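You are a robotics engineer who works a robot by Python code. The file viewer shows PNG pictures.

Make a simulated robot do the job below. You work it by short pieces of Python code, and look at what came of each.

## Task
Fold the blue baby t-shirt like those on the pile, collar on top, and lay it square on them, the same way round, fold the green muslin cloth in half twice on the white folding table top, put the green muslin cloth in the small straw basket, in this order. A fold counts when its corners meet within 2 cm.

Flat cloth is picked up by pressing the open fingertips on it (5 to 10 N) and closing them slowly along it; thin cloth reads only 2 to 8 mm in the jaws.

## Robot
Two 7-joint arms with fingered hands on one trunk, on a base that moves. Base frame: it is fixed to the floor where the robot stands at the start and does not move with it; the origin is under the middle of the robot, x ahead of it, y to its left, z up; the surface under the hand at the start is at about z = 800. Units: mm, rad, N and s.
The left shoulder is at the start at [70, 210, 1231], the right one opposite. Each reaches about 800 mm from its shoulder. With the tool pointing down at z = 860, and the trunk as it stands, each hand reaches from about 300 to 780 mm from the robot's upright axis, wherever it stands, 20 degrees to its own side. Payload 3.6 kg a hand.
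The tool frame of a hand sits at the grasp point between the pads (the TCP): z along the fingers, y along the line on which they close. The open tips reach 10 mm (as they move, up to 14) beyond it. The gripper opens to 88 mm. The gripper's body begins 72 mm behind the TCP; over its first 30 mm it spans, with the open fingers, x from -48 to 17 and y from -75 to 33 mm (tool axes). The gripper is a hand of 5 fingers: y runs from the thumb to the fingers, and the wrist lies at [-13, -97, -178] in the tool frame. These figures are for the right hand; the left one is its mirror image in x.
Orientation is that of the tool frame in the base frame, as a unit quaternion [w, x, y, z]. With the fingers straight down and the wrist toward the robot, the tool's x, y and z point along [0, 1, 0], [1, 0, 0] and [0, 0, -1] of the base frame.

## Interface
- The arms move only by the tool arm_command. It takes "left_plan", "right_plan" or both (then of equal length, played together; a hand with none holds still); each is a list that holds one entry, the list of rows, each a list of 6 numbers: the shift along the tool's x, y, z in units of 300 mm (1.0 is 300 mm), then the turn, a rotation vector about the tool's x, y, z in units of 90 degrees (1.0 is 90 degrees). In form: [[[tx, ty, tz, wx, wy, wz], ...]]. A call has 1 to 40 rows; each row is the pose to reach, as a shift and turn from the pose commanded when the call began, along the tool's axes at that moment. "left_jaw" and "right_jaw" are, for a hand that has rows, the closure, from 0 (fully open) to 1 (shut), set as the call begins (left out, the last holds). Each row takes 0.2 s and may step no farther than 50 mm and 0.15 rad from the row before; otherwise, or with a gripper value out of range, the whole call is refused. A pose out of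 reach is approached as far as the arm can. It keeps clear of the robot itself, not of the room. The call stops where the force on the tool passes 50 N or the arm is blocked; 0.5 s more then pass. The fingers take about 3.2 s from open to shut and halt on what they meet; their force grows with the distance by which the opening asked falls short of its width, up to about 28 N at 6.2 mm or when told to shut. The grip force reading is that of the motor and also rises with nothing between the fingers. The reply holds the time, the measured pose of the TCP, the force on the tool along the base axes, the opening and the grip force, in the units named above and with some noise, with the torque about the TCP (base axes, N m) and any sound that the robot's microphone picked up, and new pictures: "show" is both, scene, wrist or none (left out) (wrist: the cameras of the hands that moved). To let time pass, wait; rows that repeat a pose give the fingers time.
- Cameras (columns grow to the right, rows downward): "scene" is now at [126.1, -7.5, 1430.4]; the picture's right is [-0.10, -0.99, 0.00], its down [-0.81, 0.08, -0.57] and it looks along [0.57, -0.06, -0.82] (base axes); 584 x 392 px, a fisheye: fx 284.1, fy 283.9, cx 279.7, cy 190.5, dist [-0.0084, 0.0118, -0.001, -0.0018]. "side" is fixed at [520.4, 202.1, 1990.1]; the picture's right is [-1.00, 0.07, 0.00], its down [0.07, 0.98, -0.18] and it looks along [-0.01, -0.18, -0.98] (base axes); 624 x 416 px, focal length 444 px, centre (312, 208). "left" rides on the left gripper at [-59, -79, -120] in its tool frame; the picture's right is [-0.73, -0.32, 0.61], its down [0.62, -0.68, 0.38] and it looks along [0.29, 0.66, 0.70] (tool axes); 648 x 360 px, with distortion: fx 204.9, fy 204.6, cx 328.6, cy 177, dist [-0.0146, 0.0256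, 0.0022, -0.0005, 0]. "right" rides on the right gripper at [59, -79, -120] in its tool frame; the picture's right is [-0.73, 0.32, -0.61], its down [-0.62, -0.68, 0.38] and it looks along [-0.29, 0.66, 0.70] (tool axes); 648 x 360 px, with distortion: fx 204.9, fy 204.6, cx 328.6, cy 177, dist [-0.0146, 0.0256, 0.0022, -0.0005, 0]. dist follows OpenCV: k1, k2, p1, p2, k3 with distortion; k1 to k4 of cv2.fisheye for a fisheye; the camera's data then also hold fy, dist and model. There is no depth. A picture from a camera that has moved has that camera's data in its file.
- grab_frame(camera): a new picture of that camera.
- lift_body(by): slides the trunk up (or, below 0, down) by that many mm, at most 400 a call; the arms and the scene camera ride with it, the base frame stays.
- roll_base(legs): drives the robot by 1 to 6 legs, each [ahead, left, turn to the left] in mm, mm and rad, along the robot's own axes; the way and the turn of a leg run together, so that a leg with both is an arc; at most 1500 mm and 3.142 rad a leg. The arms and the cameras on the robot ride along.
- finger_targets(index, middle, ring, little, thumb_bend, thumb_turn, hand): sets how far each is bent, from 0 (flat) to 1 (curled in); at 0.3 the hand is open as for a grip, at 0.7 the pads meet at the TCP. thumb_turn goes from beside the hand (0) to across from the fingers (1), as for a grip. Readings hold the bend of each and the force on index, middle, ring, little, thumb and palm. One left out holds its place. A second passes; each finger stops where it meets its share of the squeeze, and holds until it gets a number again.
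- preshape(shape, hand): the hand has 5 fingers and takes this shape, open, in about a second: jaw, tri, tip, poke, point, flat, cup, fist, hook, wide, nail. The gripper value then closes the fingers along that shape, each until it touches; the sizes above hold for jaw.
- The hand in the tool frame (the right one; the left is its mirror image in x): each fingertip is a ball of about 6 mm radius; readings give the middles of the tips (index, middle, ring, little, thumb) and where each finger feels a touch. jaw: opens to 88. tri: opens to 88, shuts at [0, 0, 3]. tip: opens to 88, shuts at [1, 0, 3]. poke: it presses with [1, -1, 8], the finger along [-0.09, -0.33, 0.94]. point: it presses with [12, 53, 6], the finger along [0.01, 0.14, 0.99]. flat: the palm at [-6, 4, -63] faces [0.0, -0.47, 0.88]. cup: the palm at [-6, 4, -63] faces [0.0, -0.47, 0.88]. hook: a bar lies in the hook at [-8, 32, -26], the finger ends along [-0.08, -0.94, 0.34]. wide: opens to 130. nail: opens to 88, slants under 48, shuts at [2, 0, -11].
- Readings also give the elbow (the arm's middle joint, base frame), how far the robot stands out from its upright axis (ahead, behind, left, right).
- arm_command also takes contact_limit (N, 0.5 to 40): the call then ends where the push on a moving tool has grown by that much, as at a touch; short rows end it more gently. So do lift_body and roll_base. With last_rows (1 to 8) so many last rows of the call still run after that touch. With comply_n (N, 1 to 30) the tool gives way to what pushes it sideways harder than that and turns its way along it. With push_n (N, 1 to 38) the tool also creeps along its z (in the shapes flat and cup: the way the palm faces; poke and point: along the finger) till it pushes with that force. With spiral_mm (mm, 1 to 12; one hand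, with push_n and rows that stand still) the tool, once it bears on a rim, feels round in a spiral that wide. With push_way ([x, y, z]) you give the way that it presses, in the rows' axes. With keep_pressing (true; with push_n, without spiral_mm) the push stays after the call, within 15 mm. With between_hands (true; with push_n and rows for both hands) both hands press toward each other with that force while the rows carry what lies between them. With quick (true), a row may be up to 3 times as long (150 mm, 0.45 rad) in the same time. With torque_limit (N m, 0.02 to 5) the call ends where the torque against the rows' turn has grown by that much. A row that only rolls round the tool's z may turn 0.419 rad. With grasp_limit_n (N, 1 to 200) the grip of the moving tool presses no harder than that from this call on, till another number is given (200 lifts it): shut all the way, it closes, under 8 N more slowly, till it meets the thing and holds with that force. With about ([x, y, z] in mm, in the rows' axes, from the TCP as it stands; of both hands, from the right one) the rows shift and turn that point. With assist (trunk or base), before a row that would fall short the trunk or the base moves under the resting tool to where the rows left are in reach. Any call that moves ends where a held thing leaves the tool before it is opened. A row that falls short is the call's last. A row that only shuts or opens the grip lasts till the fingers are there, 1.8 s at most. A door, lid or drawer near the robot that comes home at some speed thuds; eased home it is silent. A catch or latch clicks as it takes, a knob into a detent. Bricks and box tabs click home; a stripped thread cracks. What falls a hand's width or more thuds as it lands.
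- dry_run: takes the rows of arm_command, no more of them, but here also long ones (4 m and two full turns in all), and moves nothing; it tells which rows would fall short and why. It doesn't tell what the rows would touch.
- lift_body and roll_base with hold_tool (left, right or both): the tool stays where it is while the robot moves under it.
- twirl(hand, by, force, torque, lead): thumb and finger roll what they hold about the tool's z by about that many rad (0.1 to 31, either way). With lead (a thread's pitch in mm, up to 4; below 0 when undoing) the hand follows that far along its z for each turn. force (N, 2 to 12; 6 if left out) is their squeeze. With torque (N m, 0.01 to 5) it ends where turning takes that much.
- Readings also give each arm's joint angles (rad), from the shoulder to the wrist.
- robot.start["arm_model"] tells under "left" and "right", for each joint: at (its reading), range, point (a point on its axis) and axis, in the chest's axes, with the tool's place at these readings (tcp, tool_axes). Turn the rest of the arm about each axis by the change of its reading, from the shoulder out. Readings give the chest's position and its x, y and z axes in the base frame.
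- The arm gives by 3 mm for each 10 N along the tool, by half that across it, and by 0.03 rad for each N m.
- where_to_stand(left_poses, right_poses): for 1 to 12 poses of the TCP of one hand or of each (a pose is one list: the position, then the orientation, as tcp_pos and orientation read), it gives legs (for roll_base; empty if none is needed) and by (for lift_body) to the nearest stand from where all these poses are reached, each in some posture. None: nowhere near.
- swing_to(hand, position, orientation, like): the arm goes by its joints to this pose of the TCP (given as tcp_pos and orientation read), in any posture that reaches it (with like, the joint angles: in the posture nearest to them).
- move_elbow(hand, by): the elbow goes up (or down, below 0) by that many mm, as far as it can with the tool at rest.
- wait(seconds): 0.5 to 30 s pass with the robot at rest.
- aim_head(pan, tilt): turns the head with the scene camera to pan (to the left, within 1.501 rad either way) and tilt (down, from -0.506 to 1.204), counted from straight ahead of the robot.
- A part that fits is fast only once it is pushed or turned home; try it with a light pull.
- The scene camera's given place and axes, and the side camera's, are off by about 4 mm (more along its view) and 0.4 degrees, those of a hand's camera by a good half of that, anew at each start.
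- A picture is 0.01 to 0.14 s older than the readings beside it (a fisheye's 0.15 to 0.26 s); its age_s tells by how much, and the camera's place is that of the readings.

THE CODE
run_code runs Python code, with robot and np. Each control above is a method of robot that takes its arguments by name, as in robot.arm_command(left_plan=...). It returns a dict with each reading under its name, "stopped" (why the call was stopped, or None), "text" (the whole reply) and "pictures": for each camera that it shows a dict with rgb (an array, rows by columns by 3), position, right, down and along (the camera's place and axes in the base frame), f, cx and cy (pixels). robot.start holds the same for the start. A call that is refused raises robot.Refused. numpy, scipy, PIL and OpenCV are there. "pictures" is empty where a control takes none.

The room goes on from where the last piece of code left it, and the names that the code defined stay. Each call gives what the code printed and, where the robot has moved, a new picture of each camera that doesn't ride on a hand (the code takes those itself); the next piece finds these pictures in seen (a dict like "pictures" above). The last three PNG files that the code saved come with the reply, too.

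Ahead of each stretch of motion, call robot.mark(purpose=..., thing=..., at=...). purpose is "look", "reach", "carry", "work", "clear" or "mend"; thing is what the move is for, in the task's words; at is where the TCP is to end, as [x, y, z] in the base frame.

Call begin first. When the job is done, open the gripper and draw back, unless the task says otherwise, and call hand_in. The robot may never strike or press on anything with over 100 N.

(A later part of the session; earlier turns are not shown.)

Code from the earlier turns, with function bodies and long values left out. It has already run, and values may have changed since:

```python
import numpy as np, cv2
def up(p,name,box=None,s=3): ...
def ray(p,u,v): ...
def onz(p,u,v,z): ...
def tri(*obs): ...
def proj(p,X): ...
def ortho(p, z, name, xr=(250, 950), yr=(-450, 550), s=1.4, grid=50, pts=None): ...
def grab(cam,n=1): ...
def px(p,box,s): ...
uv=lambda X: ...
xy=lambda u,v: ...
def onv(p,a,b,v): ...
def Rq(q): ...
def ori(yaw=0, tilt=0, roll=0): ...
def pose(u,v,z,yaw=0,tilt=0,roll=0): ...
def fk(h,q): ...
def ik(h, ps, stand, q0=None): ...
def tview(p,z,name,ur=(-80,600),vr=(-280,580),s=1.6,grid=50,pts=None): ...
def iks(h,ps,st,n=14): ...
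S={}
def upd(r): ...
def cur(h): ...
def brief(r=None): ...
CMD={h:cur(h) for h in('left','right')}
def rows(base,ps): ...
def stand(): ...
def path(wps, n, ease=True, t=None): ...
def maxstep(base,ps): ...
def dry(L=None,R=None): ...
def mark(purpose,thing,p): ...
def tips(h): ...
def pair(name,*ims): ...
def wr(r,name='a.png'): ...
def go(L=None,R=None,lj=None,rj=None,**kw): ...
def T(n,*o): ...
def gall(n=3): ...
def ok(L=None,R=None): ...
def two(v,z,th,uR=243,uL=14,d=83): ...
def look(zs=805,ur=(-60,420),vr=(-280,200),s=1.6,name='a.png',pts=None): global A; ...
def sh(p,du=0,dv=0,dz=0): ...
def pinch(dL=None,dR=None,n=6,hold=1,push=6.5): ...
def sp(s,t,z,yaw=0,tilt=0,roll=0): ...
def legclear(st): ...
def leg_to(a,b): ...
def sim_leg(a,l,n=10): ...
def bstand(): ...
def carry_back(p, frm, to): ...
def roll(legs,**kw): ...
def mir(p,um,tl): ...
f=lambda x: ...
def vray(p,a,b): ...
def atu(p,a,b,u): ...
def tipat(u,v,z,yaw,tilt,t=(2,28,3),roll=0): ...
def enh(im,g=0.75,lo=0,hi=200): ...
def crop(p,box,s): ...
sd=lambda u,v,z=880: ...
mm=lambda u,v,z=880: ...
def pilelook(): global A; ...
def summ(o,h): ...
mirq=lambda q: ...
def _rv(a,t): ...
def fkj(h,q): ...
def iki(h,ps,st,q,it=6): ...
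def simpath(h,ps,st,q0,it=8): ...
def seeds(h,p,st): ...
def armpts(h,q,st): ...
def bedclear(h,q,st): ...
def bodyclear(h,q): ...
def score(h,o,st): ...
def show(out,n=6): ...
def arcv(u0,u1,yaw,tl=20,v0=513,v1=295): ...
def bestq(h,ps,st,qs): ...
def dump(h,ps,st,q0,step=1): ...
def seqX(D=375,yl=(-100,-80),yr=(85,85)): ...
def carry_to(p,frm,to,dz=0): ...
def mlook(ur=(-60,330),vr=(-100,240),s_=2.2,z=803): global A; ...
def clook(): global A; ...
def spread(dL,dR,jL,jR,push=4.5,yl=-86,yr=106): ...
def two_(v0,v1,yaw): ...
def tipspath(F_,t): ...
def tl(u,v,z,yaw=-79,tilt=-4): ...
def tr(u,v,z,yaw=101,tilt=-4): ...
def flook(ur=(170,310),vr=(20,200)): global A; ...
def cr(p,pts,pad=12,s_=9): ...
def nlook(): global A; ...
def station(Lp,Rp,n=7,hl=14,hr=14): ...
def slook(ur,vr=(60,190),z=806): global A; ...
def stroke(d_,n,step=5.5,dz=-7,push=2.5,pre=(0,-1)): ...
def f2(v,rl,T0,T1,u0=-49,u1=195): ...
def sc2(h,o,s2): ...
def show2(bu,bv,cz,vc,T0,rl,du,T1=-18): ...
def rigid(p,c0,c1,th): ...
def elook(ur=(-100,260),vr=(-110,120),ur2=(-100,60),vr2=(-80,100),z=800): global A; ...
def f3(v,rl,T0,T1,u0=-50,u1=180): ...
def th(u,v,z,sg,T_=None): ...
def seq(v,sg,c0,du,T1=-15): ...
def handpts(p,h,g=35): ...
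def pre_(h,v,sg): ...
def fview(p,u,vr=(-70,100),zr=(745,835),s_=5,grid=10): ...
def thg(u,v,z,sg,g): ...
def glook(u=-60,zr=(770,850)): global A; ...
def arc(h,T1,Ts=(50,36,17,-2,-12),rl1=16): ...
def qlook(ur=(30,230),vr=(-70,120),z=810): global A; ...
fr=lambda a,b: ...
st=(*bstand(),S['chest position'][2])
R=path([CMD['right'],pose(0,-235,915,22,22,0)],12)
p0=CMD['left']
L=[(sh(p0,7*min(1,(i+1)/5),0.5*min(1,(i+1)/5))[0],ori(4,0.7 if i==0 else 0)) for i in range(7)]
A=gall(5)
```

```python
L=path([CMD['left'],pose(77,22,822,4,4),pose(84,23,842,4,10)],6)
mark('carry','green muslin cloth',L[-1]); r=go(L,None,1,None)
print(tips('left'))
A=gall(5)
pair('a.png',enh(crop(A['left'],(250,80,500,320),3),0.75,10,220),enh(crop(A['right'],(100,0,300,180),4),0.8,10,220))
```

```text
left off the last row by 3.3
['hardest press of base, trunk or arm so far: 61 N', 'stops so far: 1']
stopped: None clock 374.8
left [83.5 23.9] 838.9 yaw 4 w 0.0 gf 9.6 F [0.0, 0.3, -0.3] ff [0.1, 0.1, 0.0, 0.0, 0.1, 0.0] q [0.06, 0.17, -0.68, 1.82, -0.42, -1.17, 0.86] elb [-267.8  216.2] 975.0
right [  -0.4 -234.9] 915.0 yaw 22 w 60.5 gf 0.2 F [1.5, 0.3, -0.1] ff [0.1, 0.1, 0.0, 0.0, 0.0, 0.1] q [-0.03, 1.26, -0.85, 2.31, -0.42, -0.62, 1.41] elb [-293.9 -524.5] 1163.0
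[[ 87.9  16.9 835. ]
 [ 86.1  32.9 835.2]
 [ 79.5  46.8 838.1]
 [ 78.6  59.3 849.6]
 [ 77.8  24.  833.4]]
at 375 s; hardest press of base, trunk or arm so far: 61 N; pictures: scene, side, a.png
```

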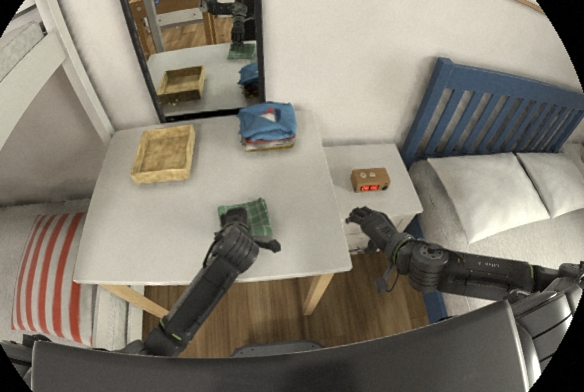

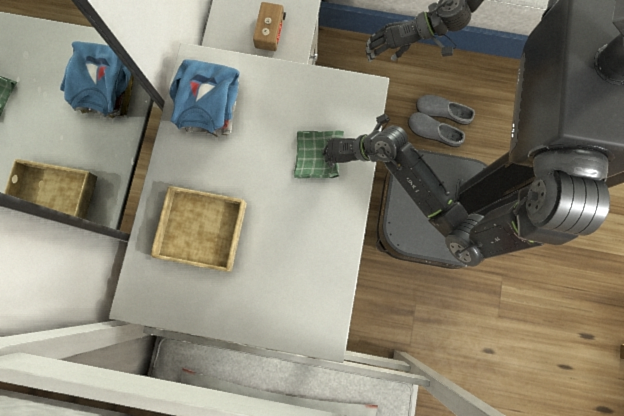

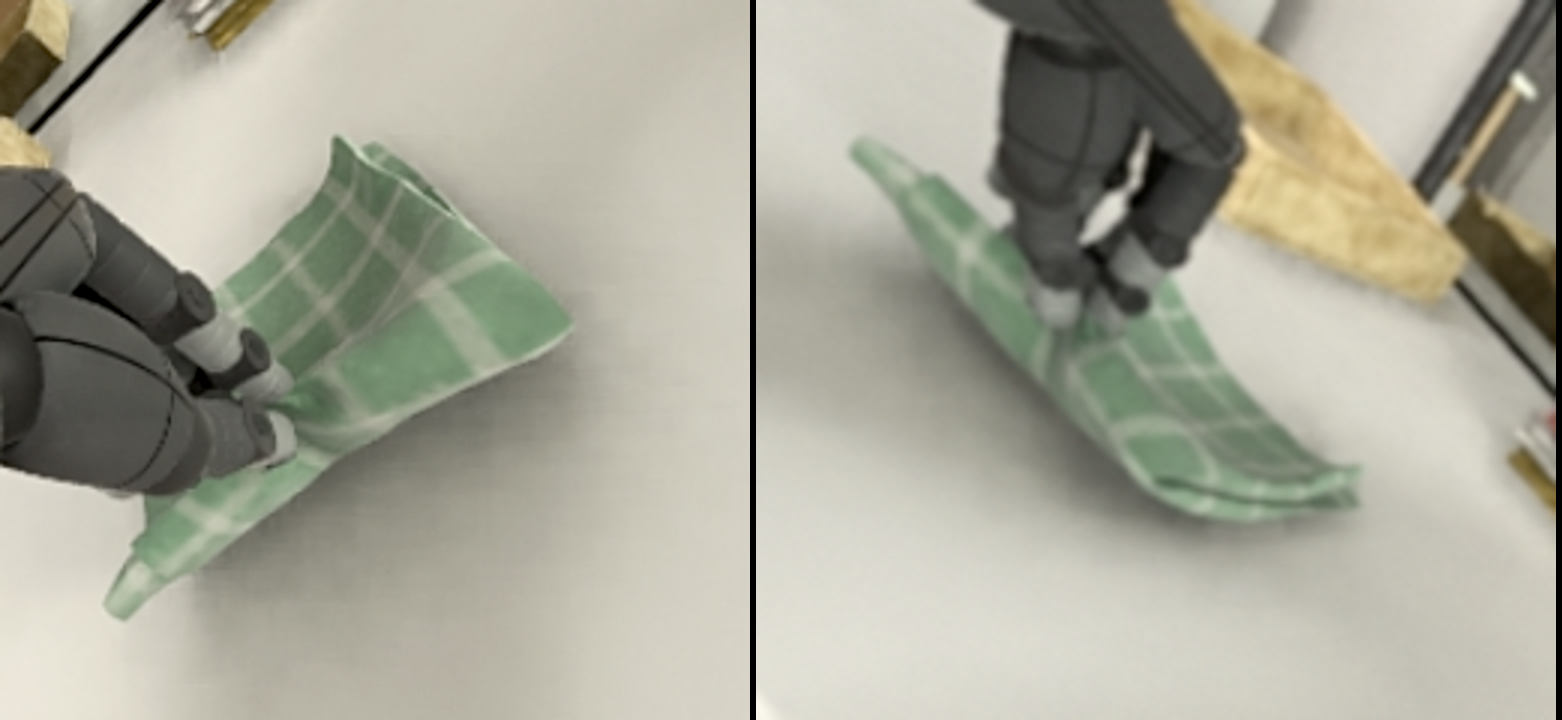

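```python
st=(*bstand(),S['chest position'][2])
L=path([CMD['left'],pose(108,25,882,3,16),pose(148,28,918,1,20),pose(178,34,945,-2,22)],10)
o=simpath('left',L,st,S['left_joint angles']); print(summ(o,'left'),o[-1][0])
if ok(L):
    mark('carry','green muslin cloth',L[-1]); r=go(L,None,1,None)
    print(tips('left'))
    A=gall(5)
    m=proj(A['right'],np.array([[*xy(175,30),890]]))[0]; bb=(int(m[0]-80),max(0,int(m[1]-80)),int(m[0]+80),max(0,int(m[1]-80))+160)
    pair('a.png',enh(crop(A['left'],(250,110,500,350),3),0.75,10,220),enh(crop(A['right'],bb,5),0.8,10,220))
```

```text
err 0 marg 0.24(j6) elb v 215..228 z 976..996 u -265..-198 [ 0.3   0.21 -0.63  1.82 -0.28 -1.11  0.71]
left off the last row by 4.5
['hardest press of base, trunk or arm so far: 61 N', 'stops so far: 1']
stopped: None clock 377.3
left [177.7  36.3] 941.2 yaw -2 w 0.0 gf 9.7 F [0.1, -0.3, -0.6] ff [0.1, 0.0, 0.0, 0.0, 0.0, 0.1] q [0.28, 0.22, -0.63, 1.84, -0.28, -1.1, 0.72] elb [-199.9  233.3] 995.0
right [  -0.3 -234.7] 915.0 yaw 22 w 60.5 gf 0.0 F [1.3, 0.3, 0.0] ff [0.1, 0.0, 0.0, 0.0, 0.0, 0.1] q [-0.04, 1.26, -0.85, 2.31, -0.42, -0.62, 1.41] elb [-293.9 -524.5] 1163.0
[[182.   28.9 938.2]
 [182.6  45.5 938.1]
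 [176.5  59.5 939.9]
 [174.5  72.1 951.2]
 [173.3  37.1 934.7]]
at 378 s; hardest press of base, trunk or arm so far: 61 N; pictures: scene, side, a.png
```

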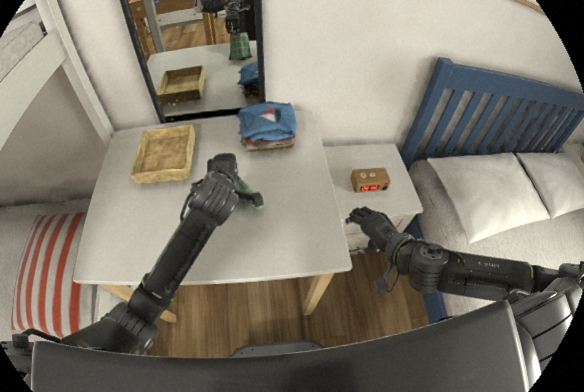

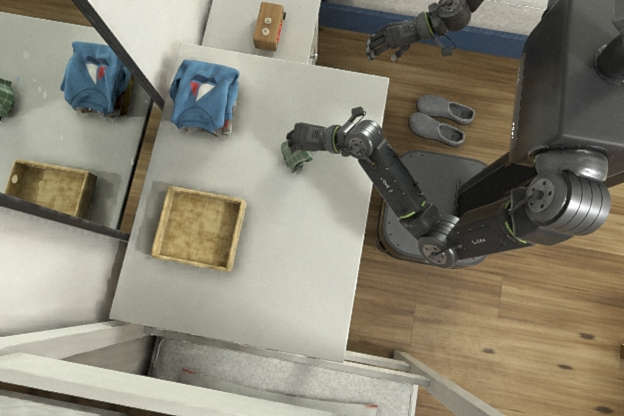

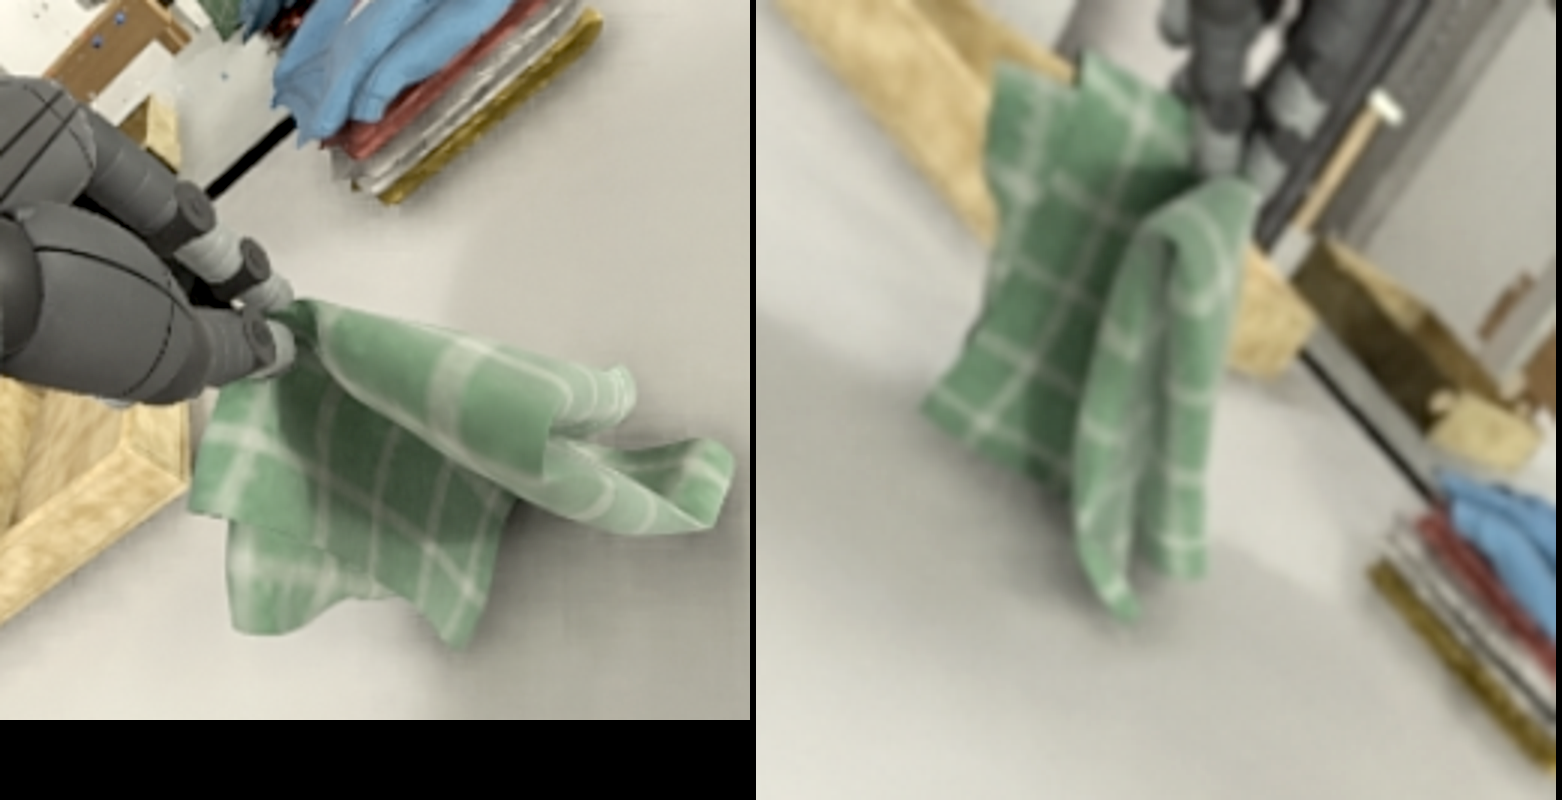

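```python
A=gall(10)
pair('a.png',enh(crop(A['left'],(290,180,510,345),5),0.7,20,200),enh(crop(A['right'],(bb[0]+20,bb[1],bb[0]+120,bb[1]+140),7),0.75,20,200))
pair('b.png',enh(crop(A['scene'],(215,10,265,70),12),0.8,10,200),enh(crop(A['side'],(270,120,330,185),11),0.8,10,220))
print(bb)
```

```text
(166, 0, 326, 160)
at 378 s; hardest press of base, trunk or arm so far: 61 N; pictures: a.png, b.png
```

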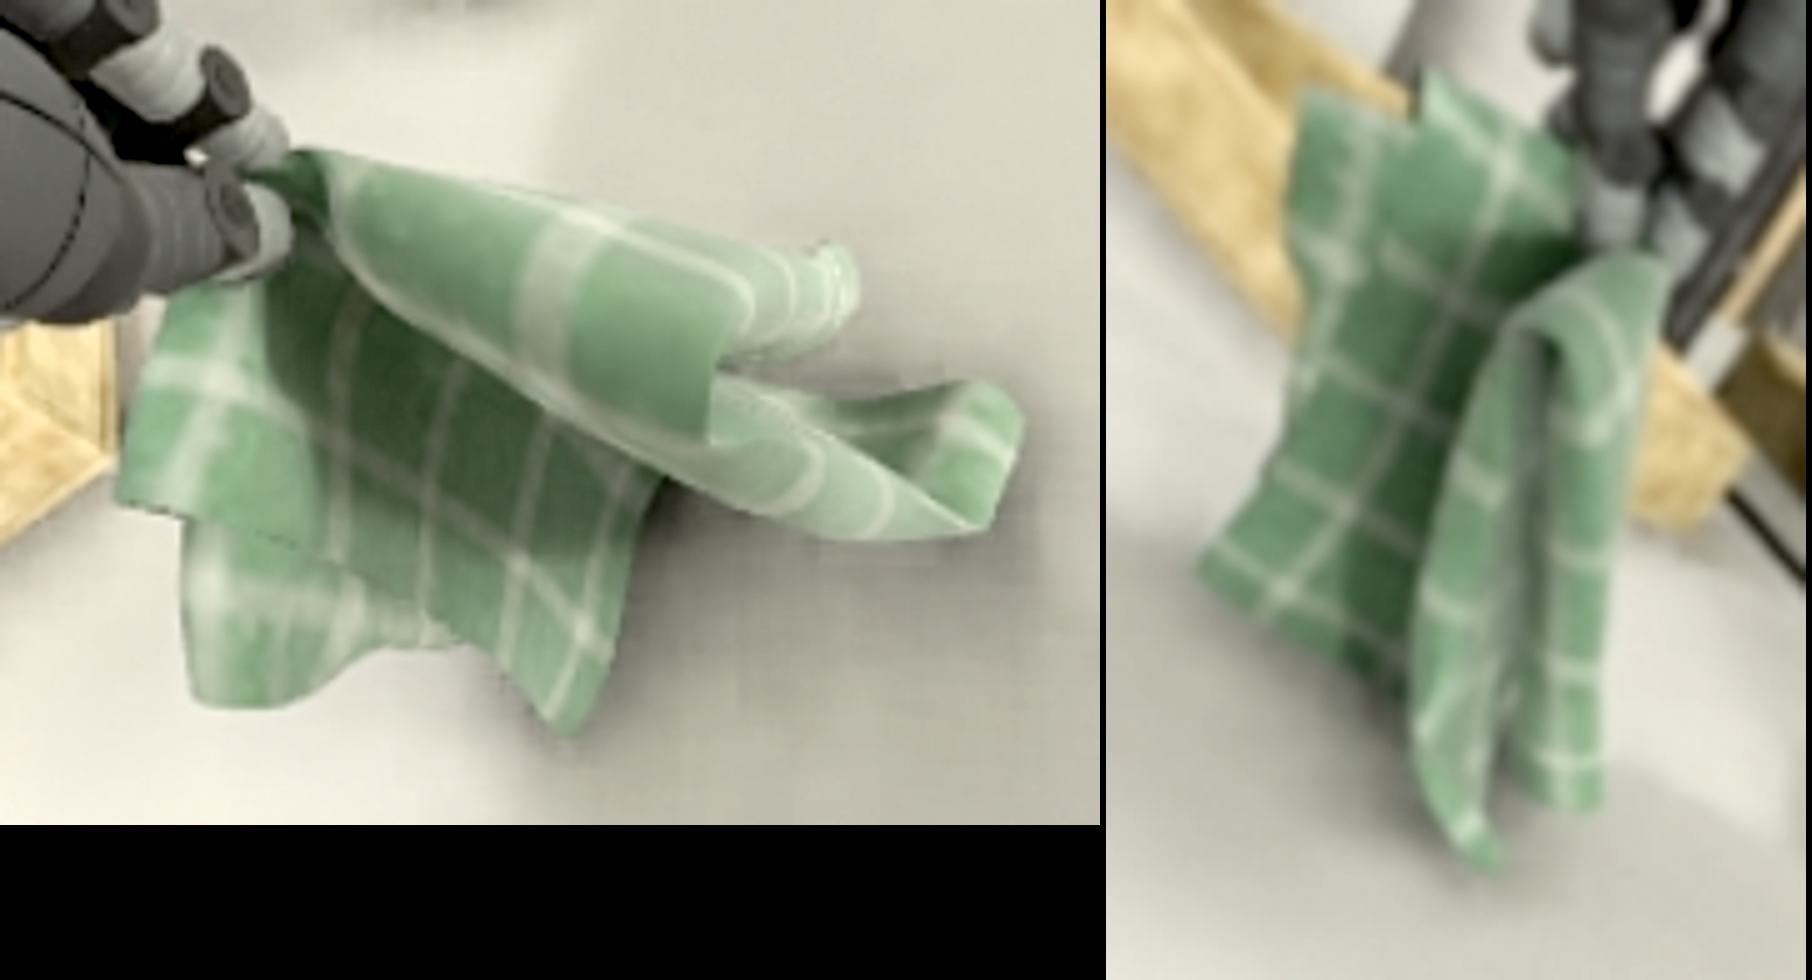

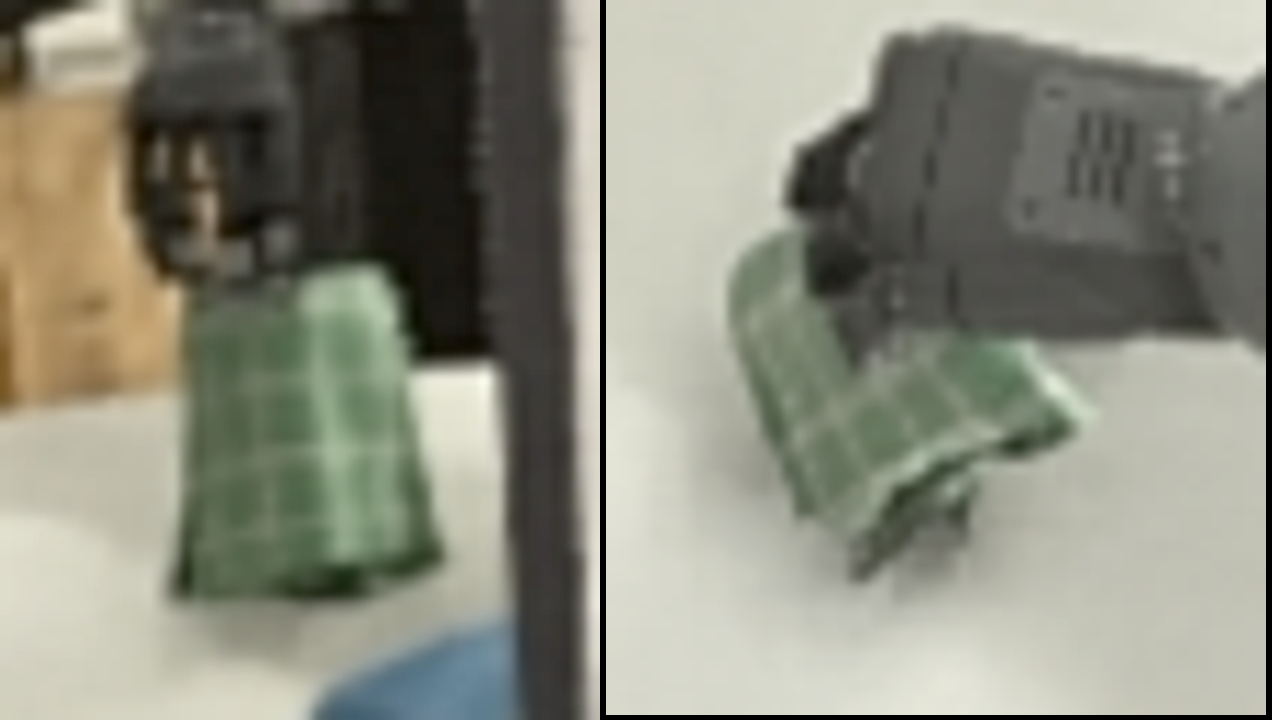

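```python
L=path([CMD['left'],pose(160,30,922,1,19),pose(135,27,900,3,16),pose(112,24,876,4,12)],8)
mark('mend','green muslin cloth',L[-1]); r=go(L,None,1,None)
def hlook(c=(150,30,850),hw=75):
    global A
    A=gall(6)
    m=proj(A['right'],np.array([[*xy(*c[:2]),c[2]]]))[0]; b=(int(m[0]-hw),max(0,int(m[1]-hw)),int(m[0]+hw),max(0,int(m[1]-hw))+2*hw)
    pair('a.png',enh(crop(A['left'],(250,90,510,350),3),0.75,10,220),enh(crop(A['right'],b,5),0.8,10,220))
    pair('b.png',enh(tview(A['scene'],805,None,(10,240),(-80,130),3,grid=25),0.9,0,230),enh(tview(A['side'],805,None,(10,240),(-80,130),3,grid=25),0.9,0,230))
hlook()
```

```text
left off the last row by 3.2
['hardest press of base, trunk or arm so far: 61 N', 'stops so far: 1']
stopped: None clock 380.1
left [111.8  24.9] 872.9 yaw 4 w 0.0 gf 9.9 F [0.5, -0.1, -0.6] ff [0.1, 0.0, 0.0, 0.0, 0.1, 0.0] q [0.17, 0.21, -0.72, 1.83, -0.36, -1.23, 0.88] elb [-235.1  225.5] 982.0
right [  -0.4 -234.8] 915.0 yaw 22 w 60.5 gf 0.0 F [1.1, 0.2, 0.2] ff [0.0, 0.0, 0.1, 0.1, 0.0, 0.0] q [-0.04, 1.26, -0.85, 2.31, -0.42, -0.62, 1.41] elb [-293.9 -524.5] 1163.0
at 380 s; hardest press of base, trunk or arm so far: 61 N; pictures: scene, side, a.png, b.png
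```

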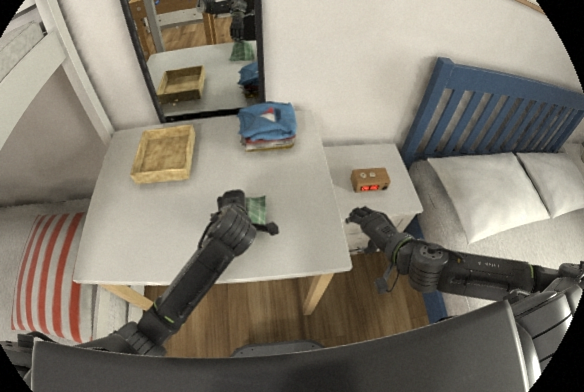

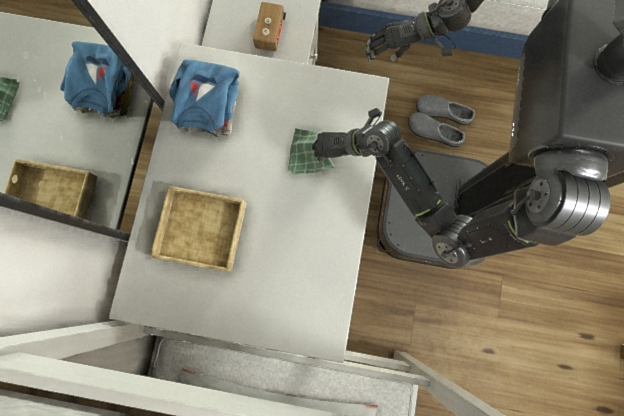

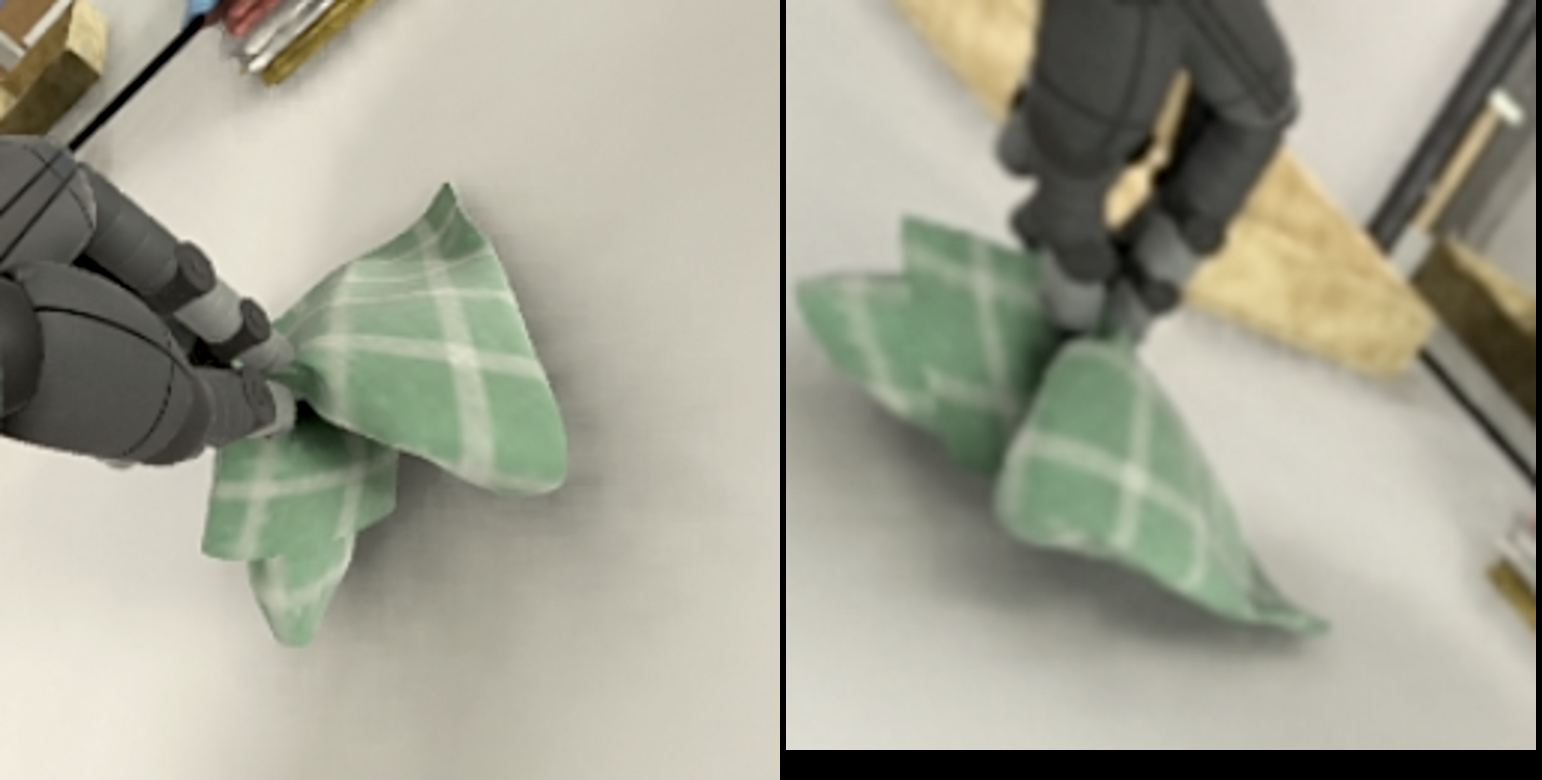

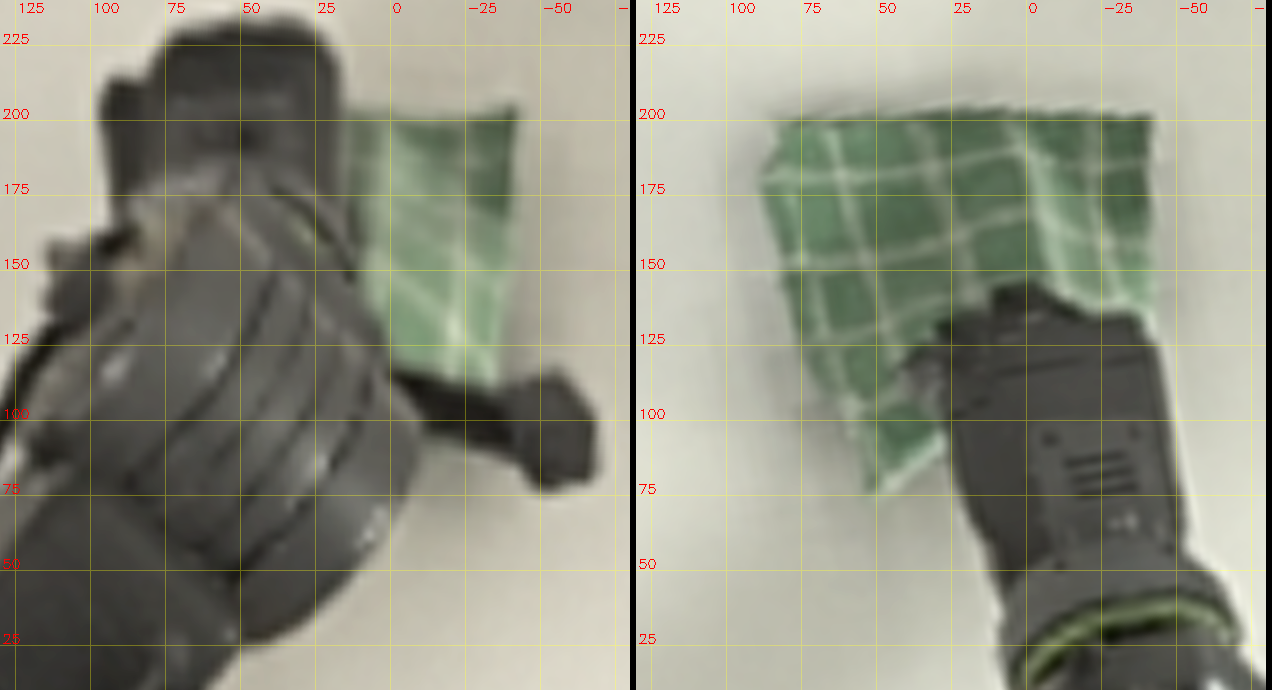

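```python
L=path([CMD['left'],pose(95,23,857,4,9),pose(85,22,840,4,6)],6)
r=go(L,None,1,None)
hlook((130,25,825),70)
```

```text
left off the last row by 3.8
['hardest press of base, trunk or arm so far: 61 N', 'stops so far: 1']
stopped: None clock 381.9
left [84.4 22.8] 836.3 yaw 4 w 0.0 gf 10.3 F [0.0, -0.2, 0.1] ff [0.1, 0.0, 0.0, 0.0, 0.1, 0.0] q [0.12, 0.2, -0.72, 1.8, -0.32, -1.24, 0.87] elb [-248.9  223. ] 979.0
right [  -0.3 -234.8] 915.0 yaw 22 w 60.5 gf 0.0 F [1.1, 0.0, 0.1] ff [0.1, 0.1, 0.1, 0.0, 0.0, 0.1] q [-0.03, 1.26, -0.85, 2.31, -0.42, -0.62, 1.41] elb [-293.9 -524.5] 1163.0
at 382 s; hardest press of base, trunk or arm so far: 61 N; pictures: scene, side, a.png, b.png
```

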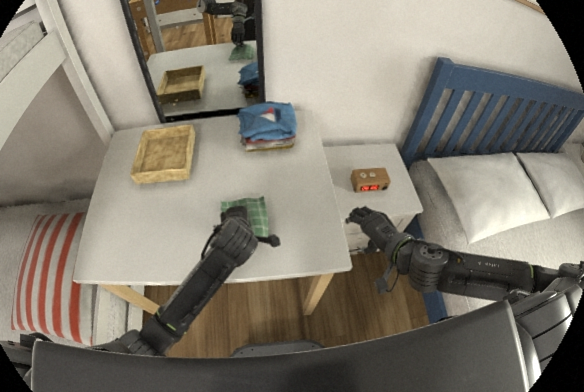

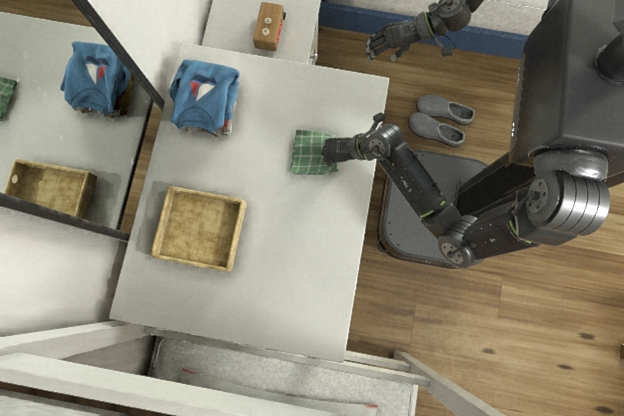

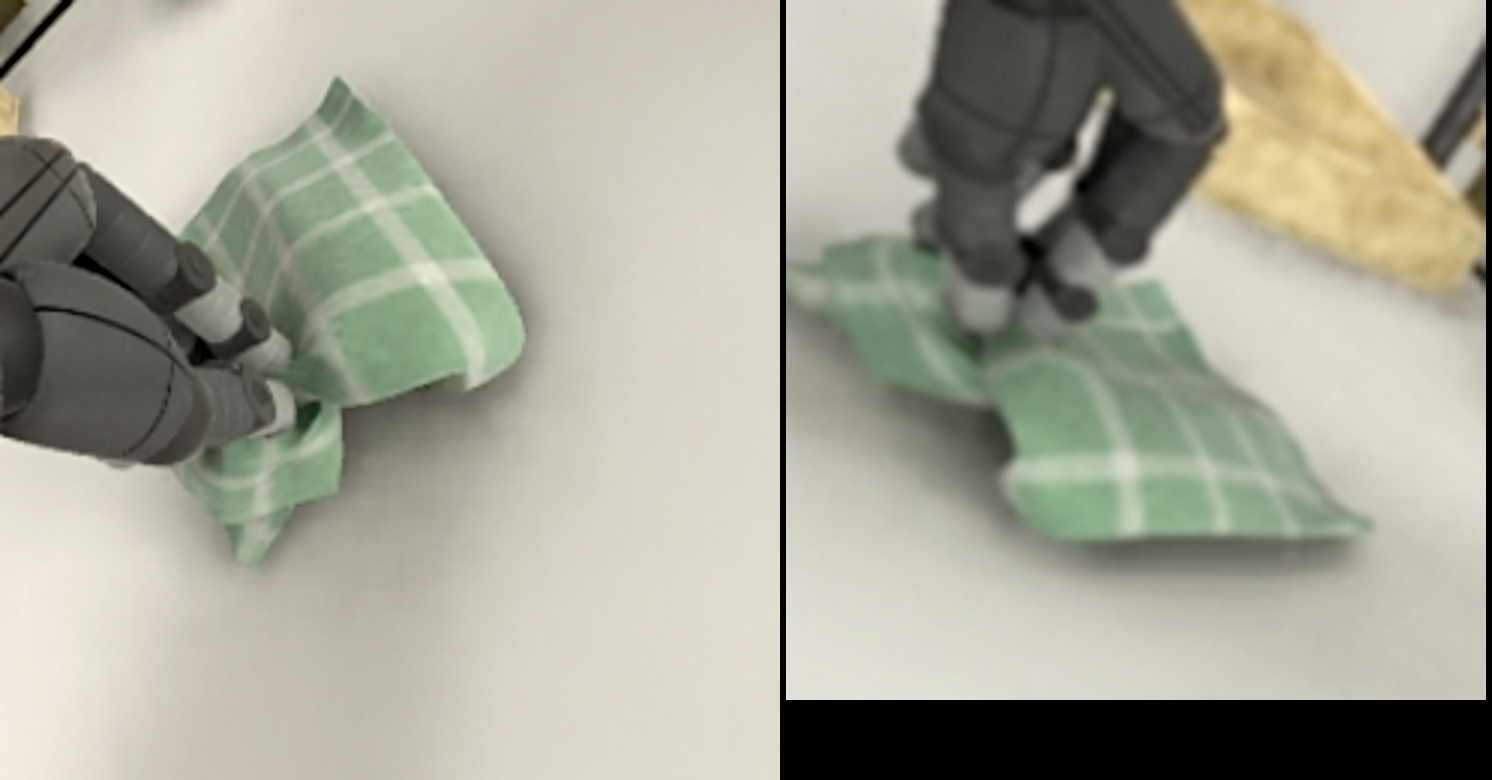

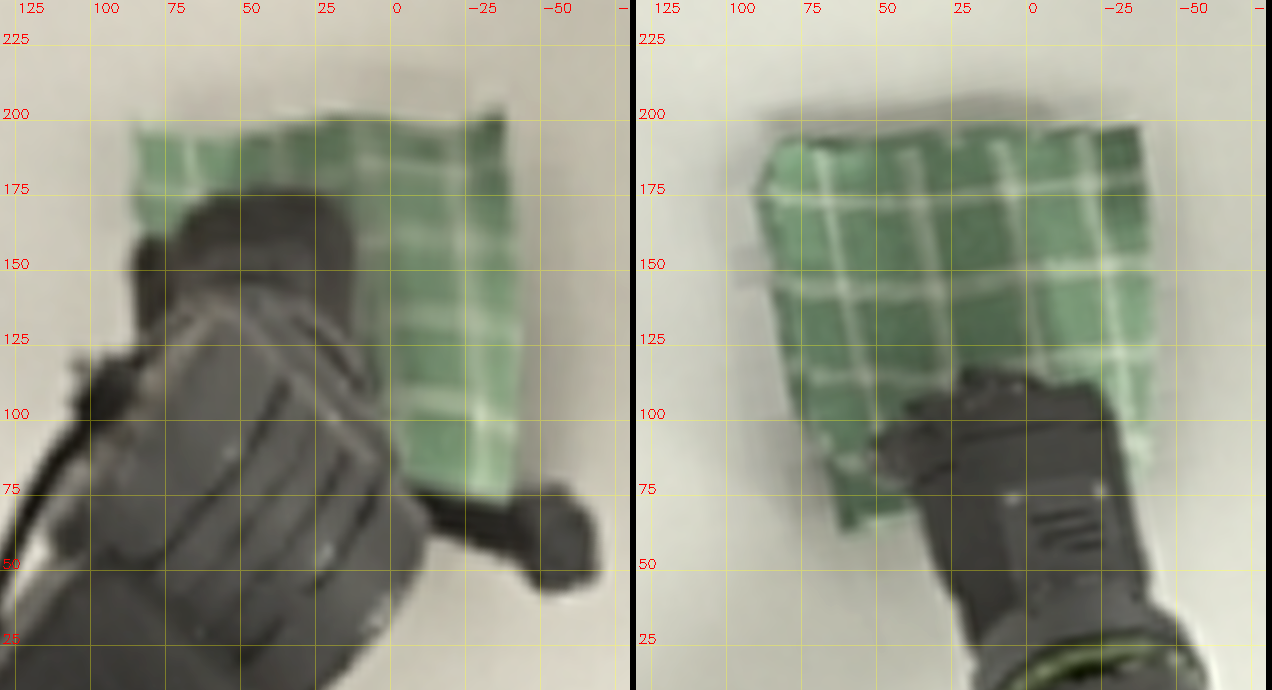

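```python
A=gall(12)
m=proj(A['right'],np.array([[*xy(120,0),815]]))[0]; b=(int(m[0]-65),int(m[1]-50),int(m[0]+55),int(m[1]+40))
pair('a.png',enh(crop(A['right'],b,9),0.55,5,200),enh(crop(A['left'],(300,190,400,290),7),0.6,5,200))
pair('b.png',enh(crop(A['scene'],(220,30,265,70),16),0.7,10,200),enh(crop(A['side'],(0,60,40,130),10),0.8,10,220))
```

```text
at 382 s; hardest press of base, trunk or arm so far: 61 N; pictures: a.png, b.png
```

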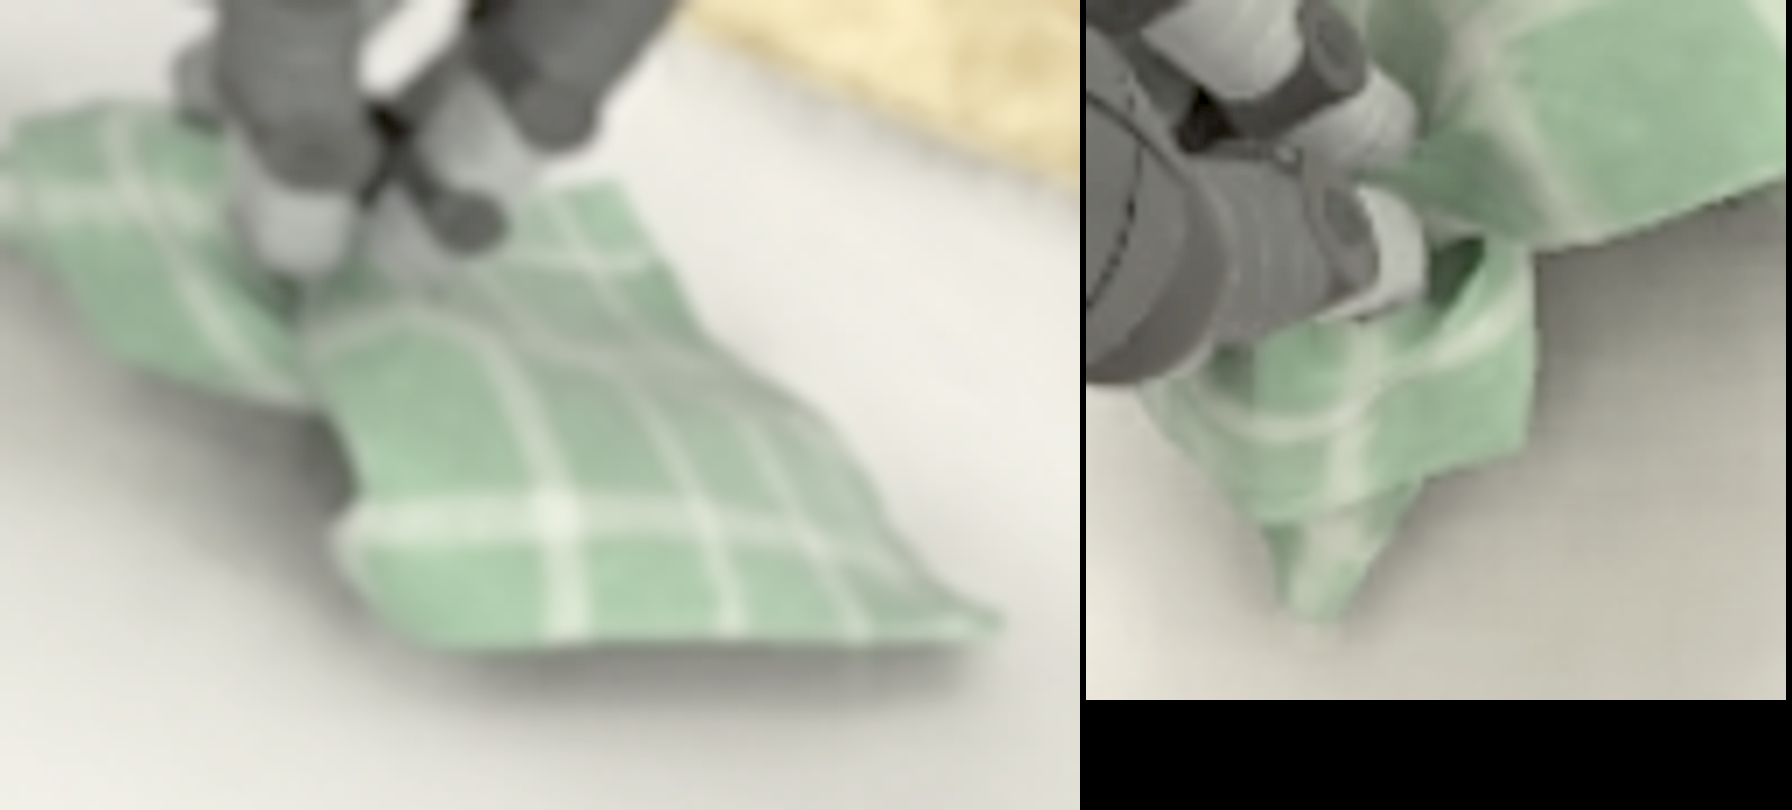

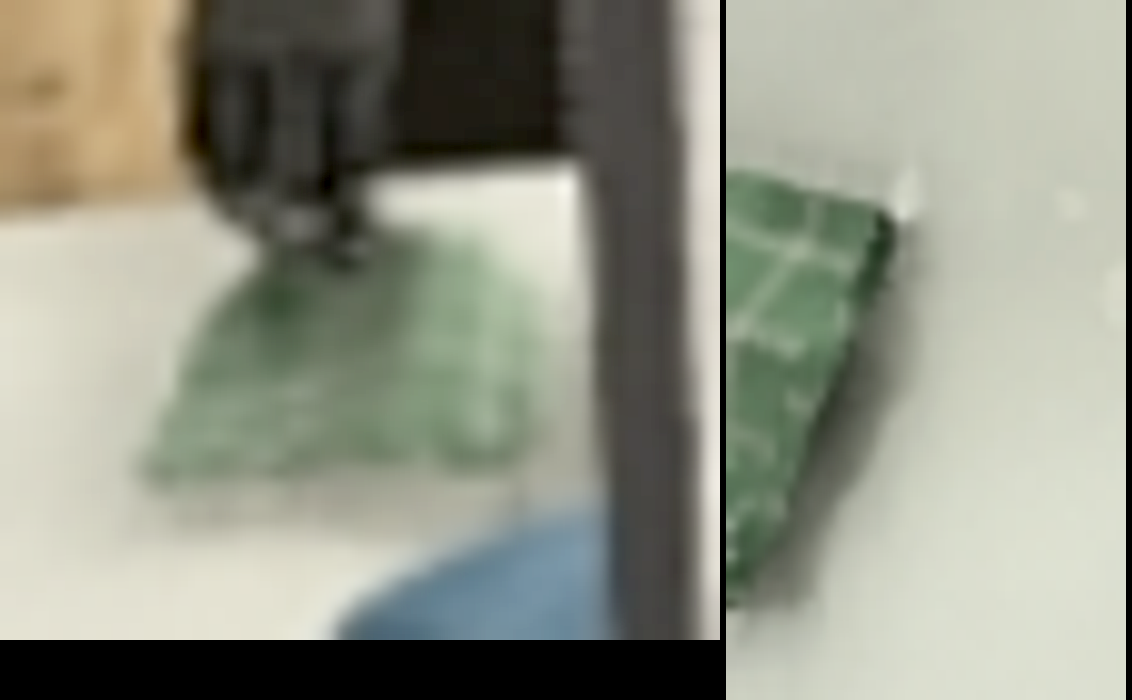

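```python
st=(*bstand(),S['chest position'][2])
R=path([CMD['right'],pose(75,-160,846,42,52,0)],9)
o=simpath('right',R,st,S['right_joint angles']); print(summ(o,'right'),o[-1][0],np.round(score('right',o,st),2))
if ok(None,R):
    mark('look','green muslin cloth',R[-1]); go(None,R,None,0.4)
    A2=A; A=gall(10); print(uv(A['right']['position']),A['right']['position'][2])
    m=proj(A['right'],np.array([[*xy(120,0),815]]))[0]; b=(int(m[0]-85),int(m[1]-65),int(m[0]+75),int(m[1]+55))
    pair('a.png',enh(crop(A['right'],b,8),0.6,5,210))
```

```text
err 0 marg 0.26(j4) elb v -519..-312 z 981..1153 u -369..-298 [-0.19  0.25 -0.08  1.51 -1.04  0.71  1.19] [  0.26 729.8  109.7 ]
['hardest press of base, trunk or arm so far: 61 N', 'stops so far: 1']
stopped: None clock 384.2
left [84.3 23.4] 836.7 yaw 4 w 0.0 gf 9.9 F [0.0, 0.2, 0.2] ff [0.1, 0.0, 0.1, 0.0, 0.0, 0.1] q [0.12, 0.2, -0.72, 1.8, -0.32, -1.24, 0.87] elb [-248.9  223. ] 979.0
right [  75.  -159.4] 845.8 yaw 42 w 52.7 gf 0.1 F [0.3, 0.3, 1.0] ff [0.1, 0.1, 0.0, 0.0, 0.0, 0.0] q [-0.2, 0.26, -0.09, 1.54, -1.03, 0.69, 1.18] elb [-341.3 -315.8] 982.0
[ -71.  -210.8] 857.2
at 384 s; hardest press of base, trunk or arm so far: 61 N; pictures: scene, side, a.png
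```

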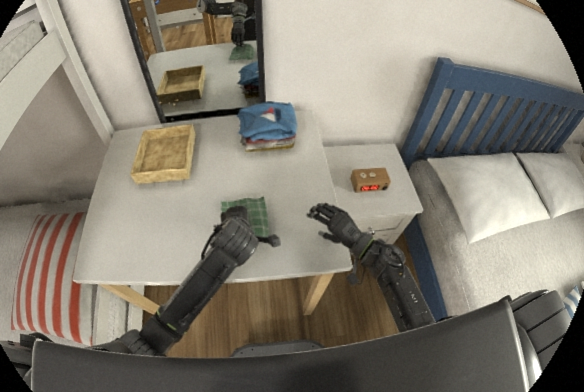

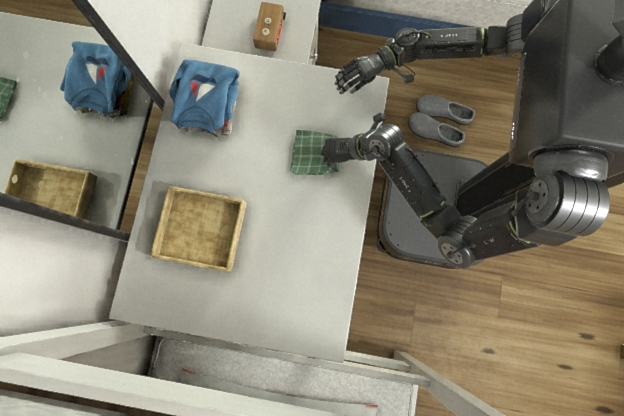

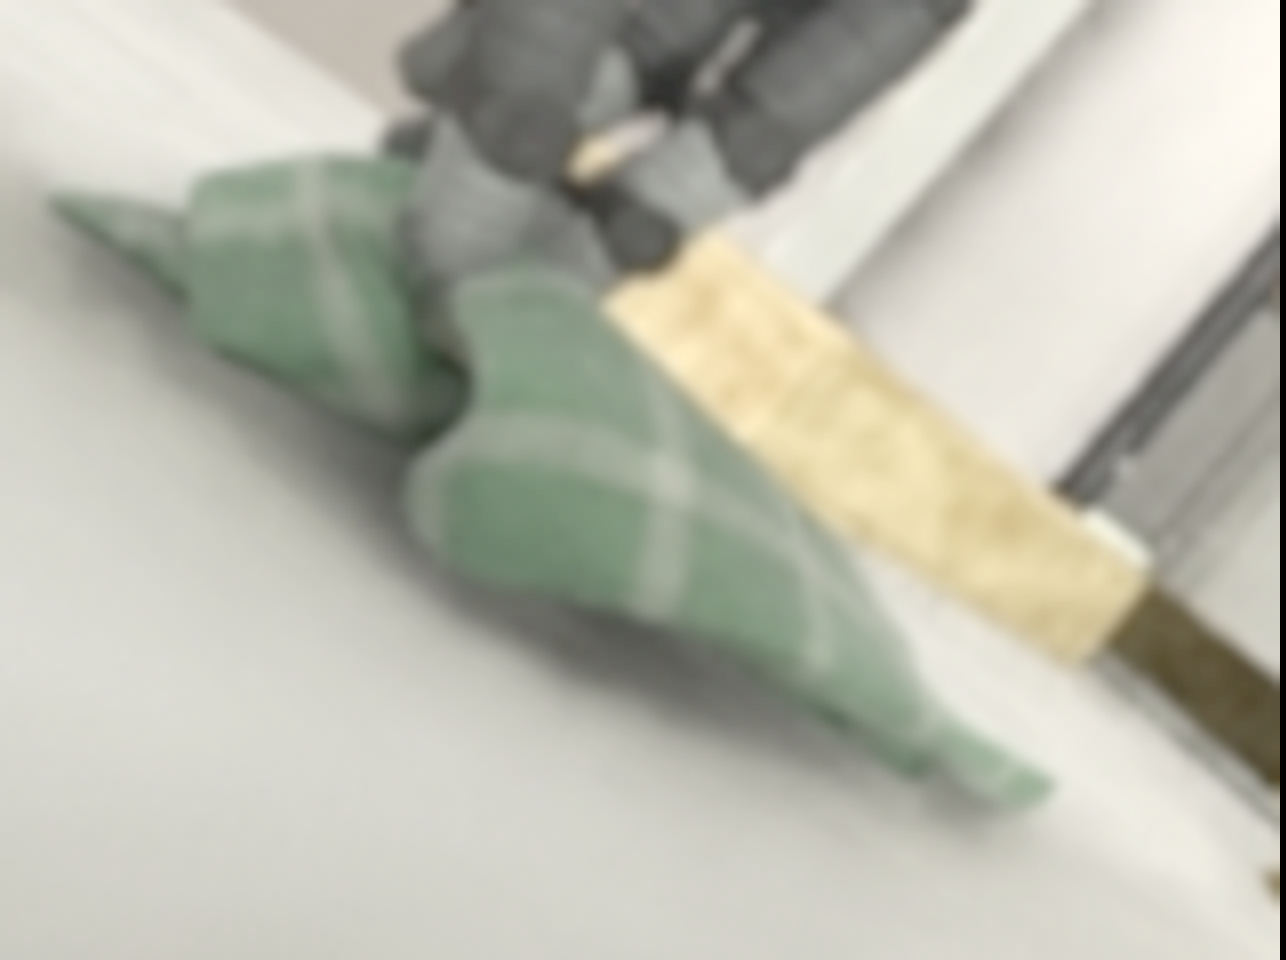

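```python
f_=px(A['right'],b,8)
for n_,q in(('low corner',(922,777)),('top corner',(1055,790)),('top corner low',(1005,810)),('low edge',(820,712)),('spine R',(470,575)),('spine L inner',(50,203)),('spine L low',(195,335)),('mid low',(420,440))):
    print(n_,[np.round(uv(onz(*f_(*q),z))).tolist() for z in(801,805,810,815)])
```

```text
low corner [[172.0, -26.0], [155.0, -39.0], [133.0, -56.0], [112.0, -72.0]]
top corner [[256.0, 6.0], [232.0, -10.0], [203.0, -29.0], [174.0, -48.0]]
top corner low [[201.0, -24.0], [182.0, -38.0], [158.0, -54.0], [133.0, -71.0]]
low edge [[154.0, -15.0], [138.0, -29.0], [118.0, -46.0], [98.0, -64.0]]
spine R [[78.0, -23.0], [67.0, -37.0], [54.0, -53.0], [41.0, -70.0]]
spine L inner [[57.0, 58.0], [48.0, 39.0], [36.0, 15.0], [25.0, -9.0]]
spine L low [[63.0, 27.0], [54.0, 10.0], [42.0, -11.0], [30.0, -32.0]]
mid low [[99.0, 31.0], [87.0, 14.0], [72.0, -8.0], [56.0, -29.0]]
at 384 s; hardest press of base, trunk or arm so far: 61 N; pictures: none, as the robot has not moved
```

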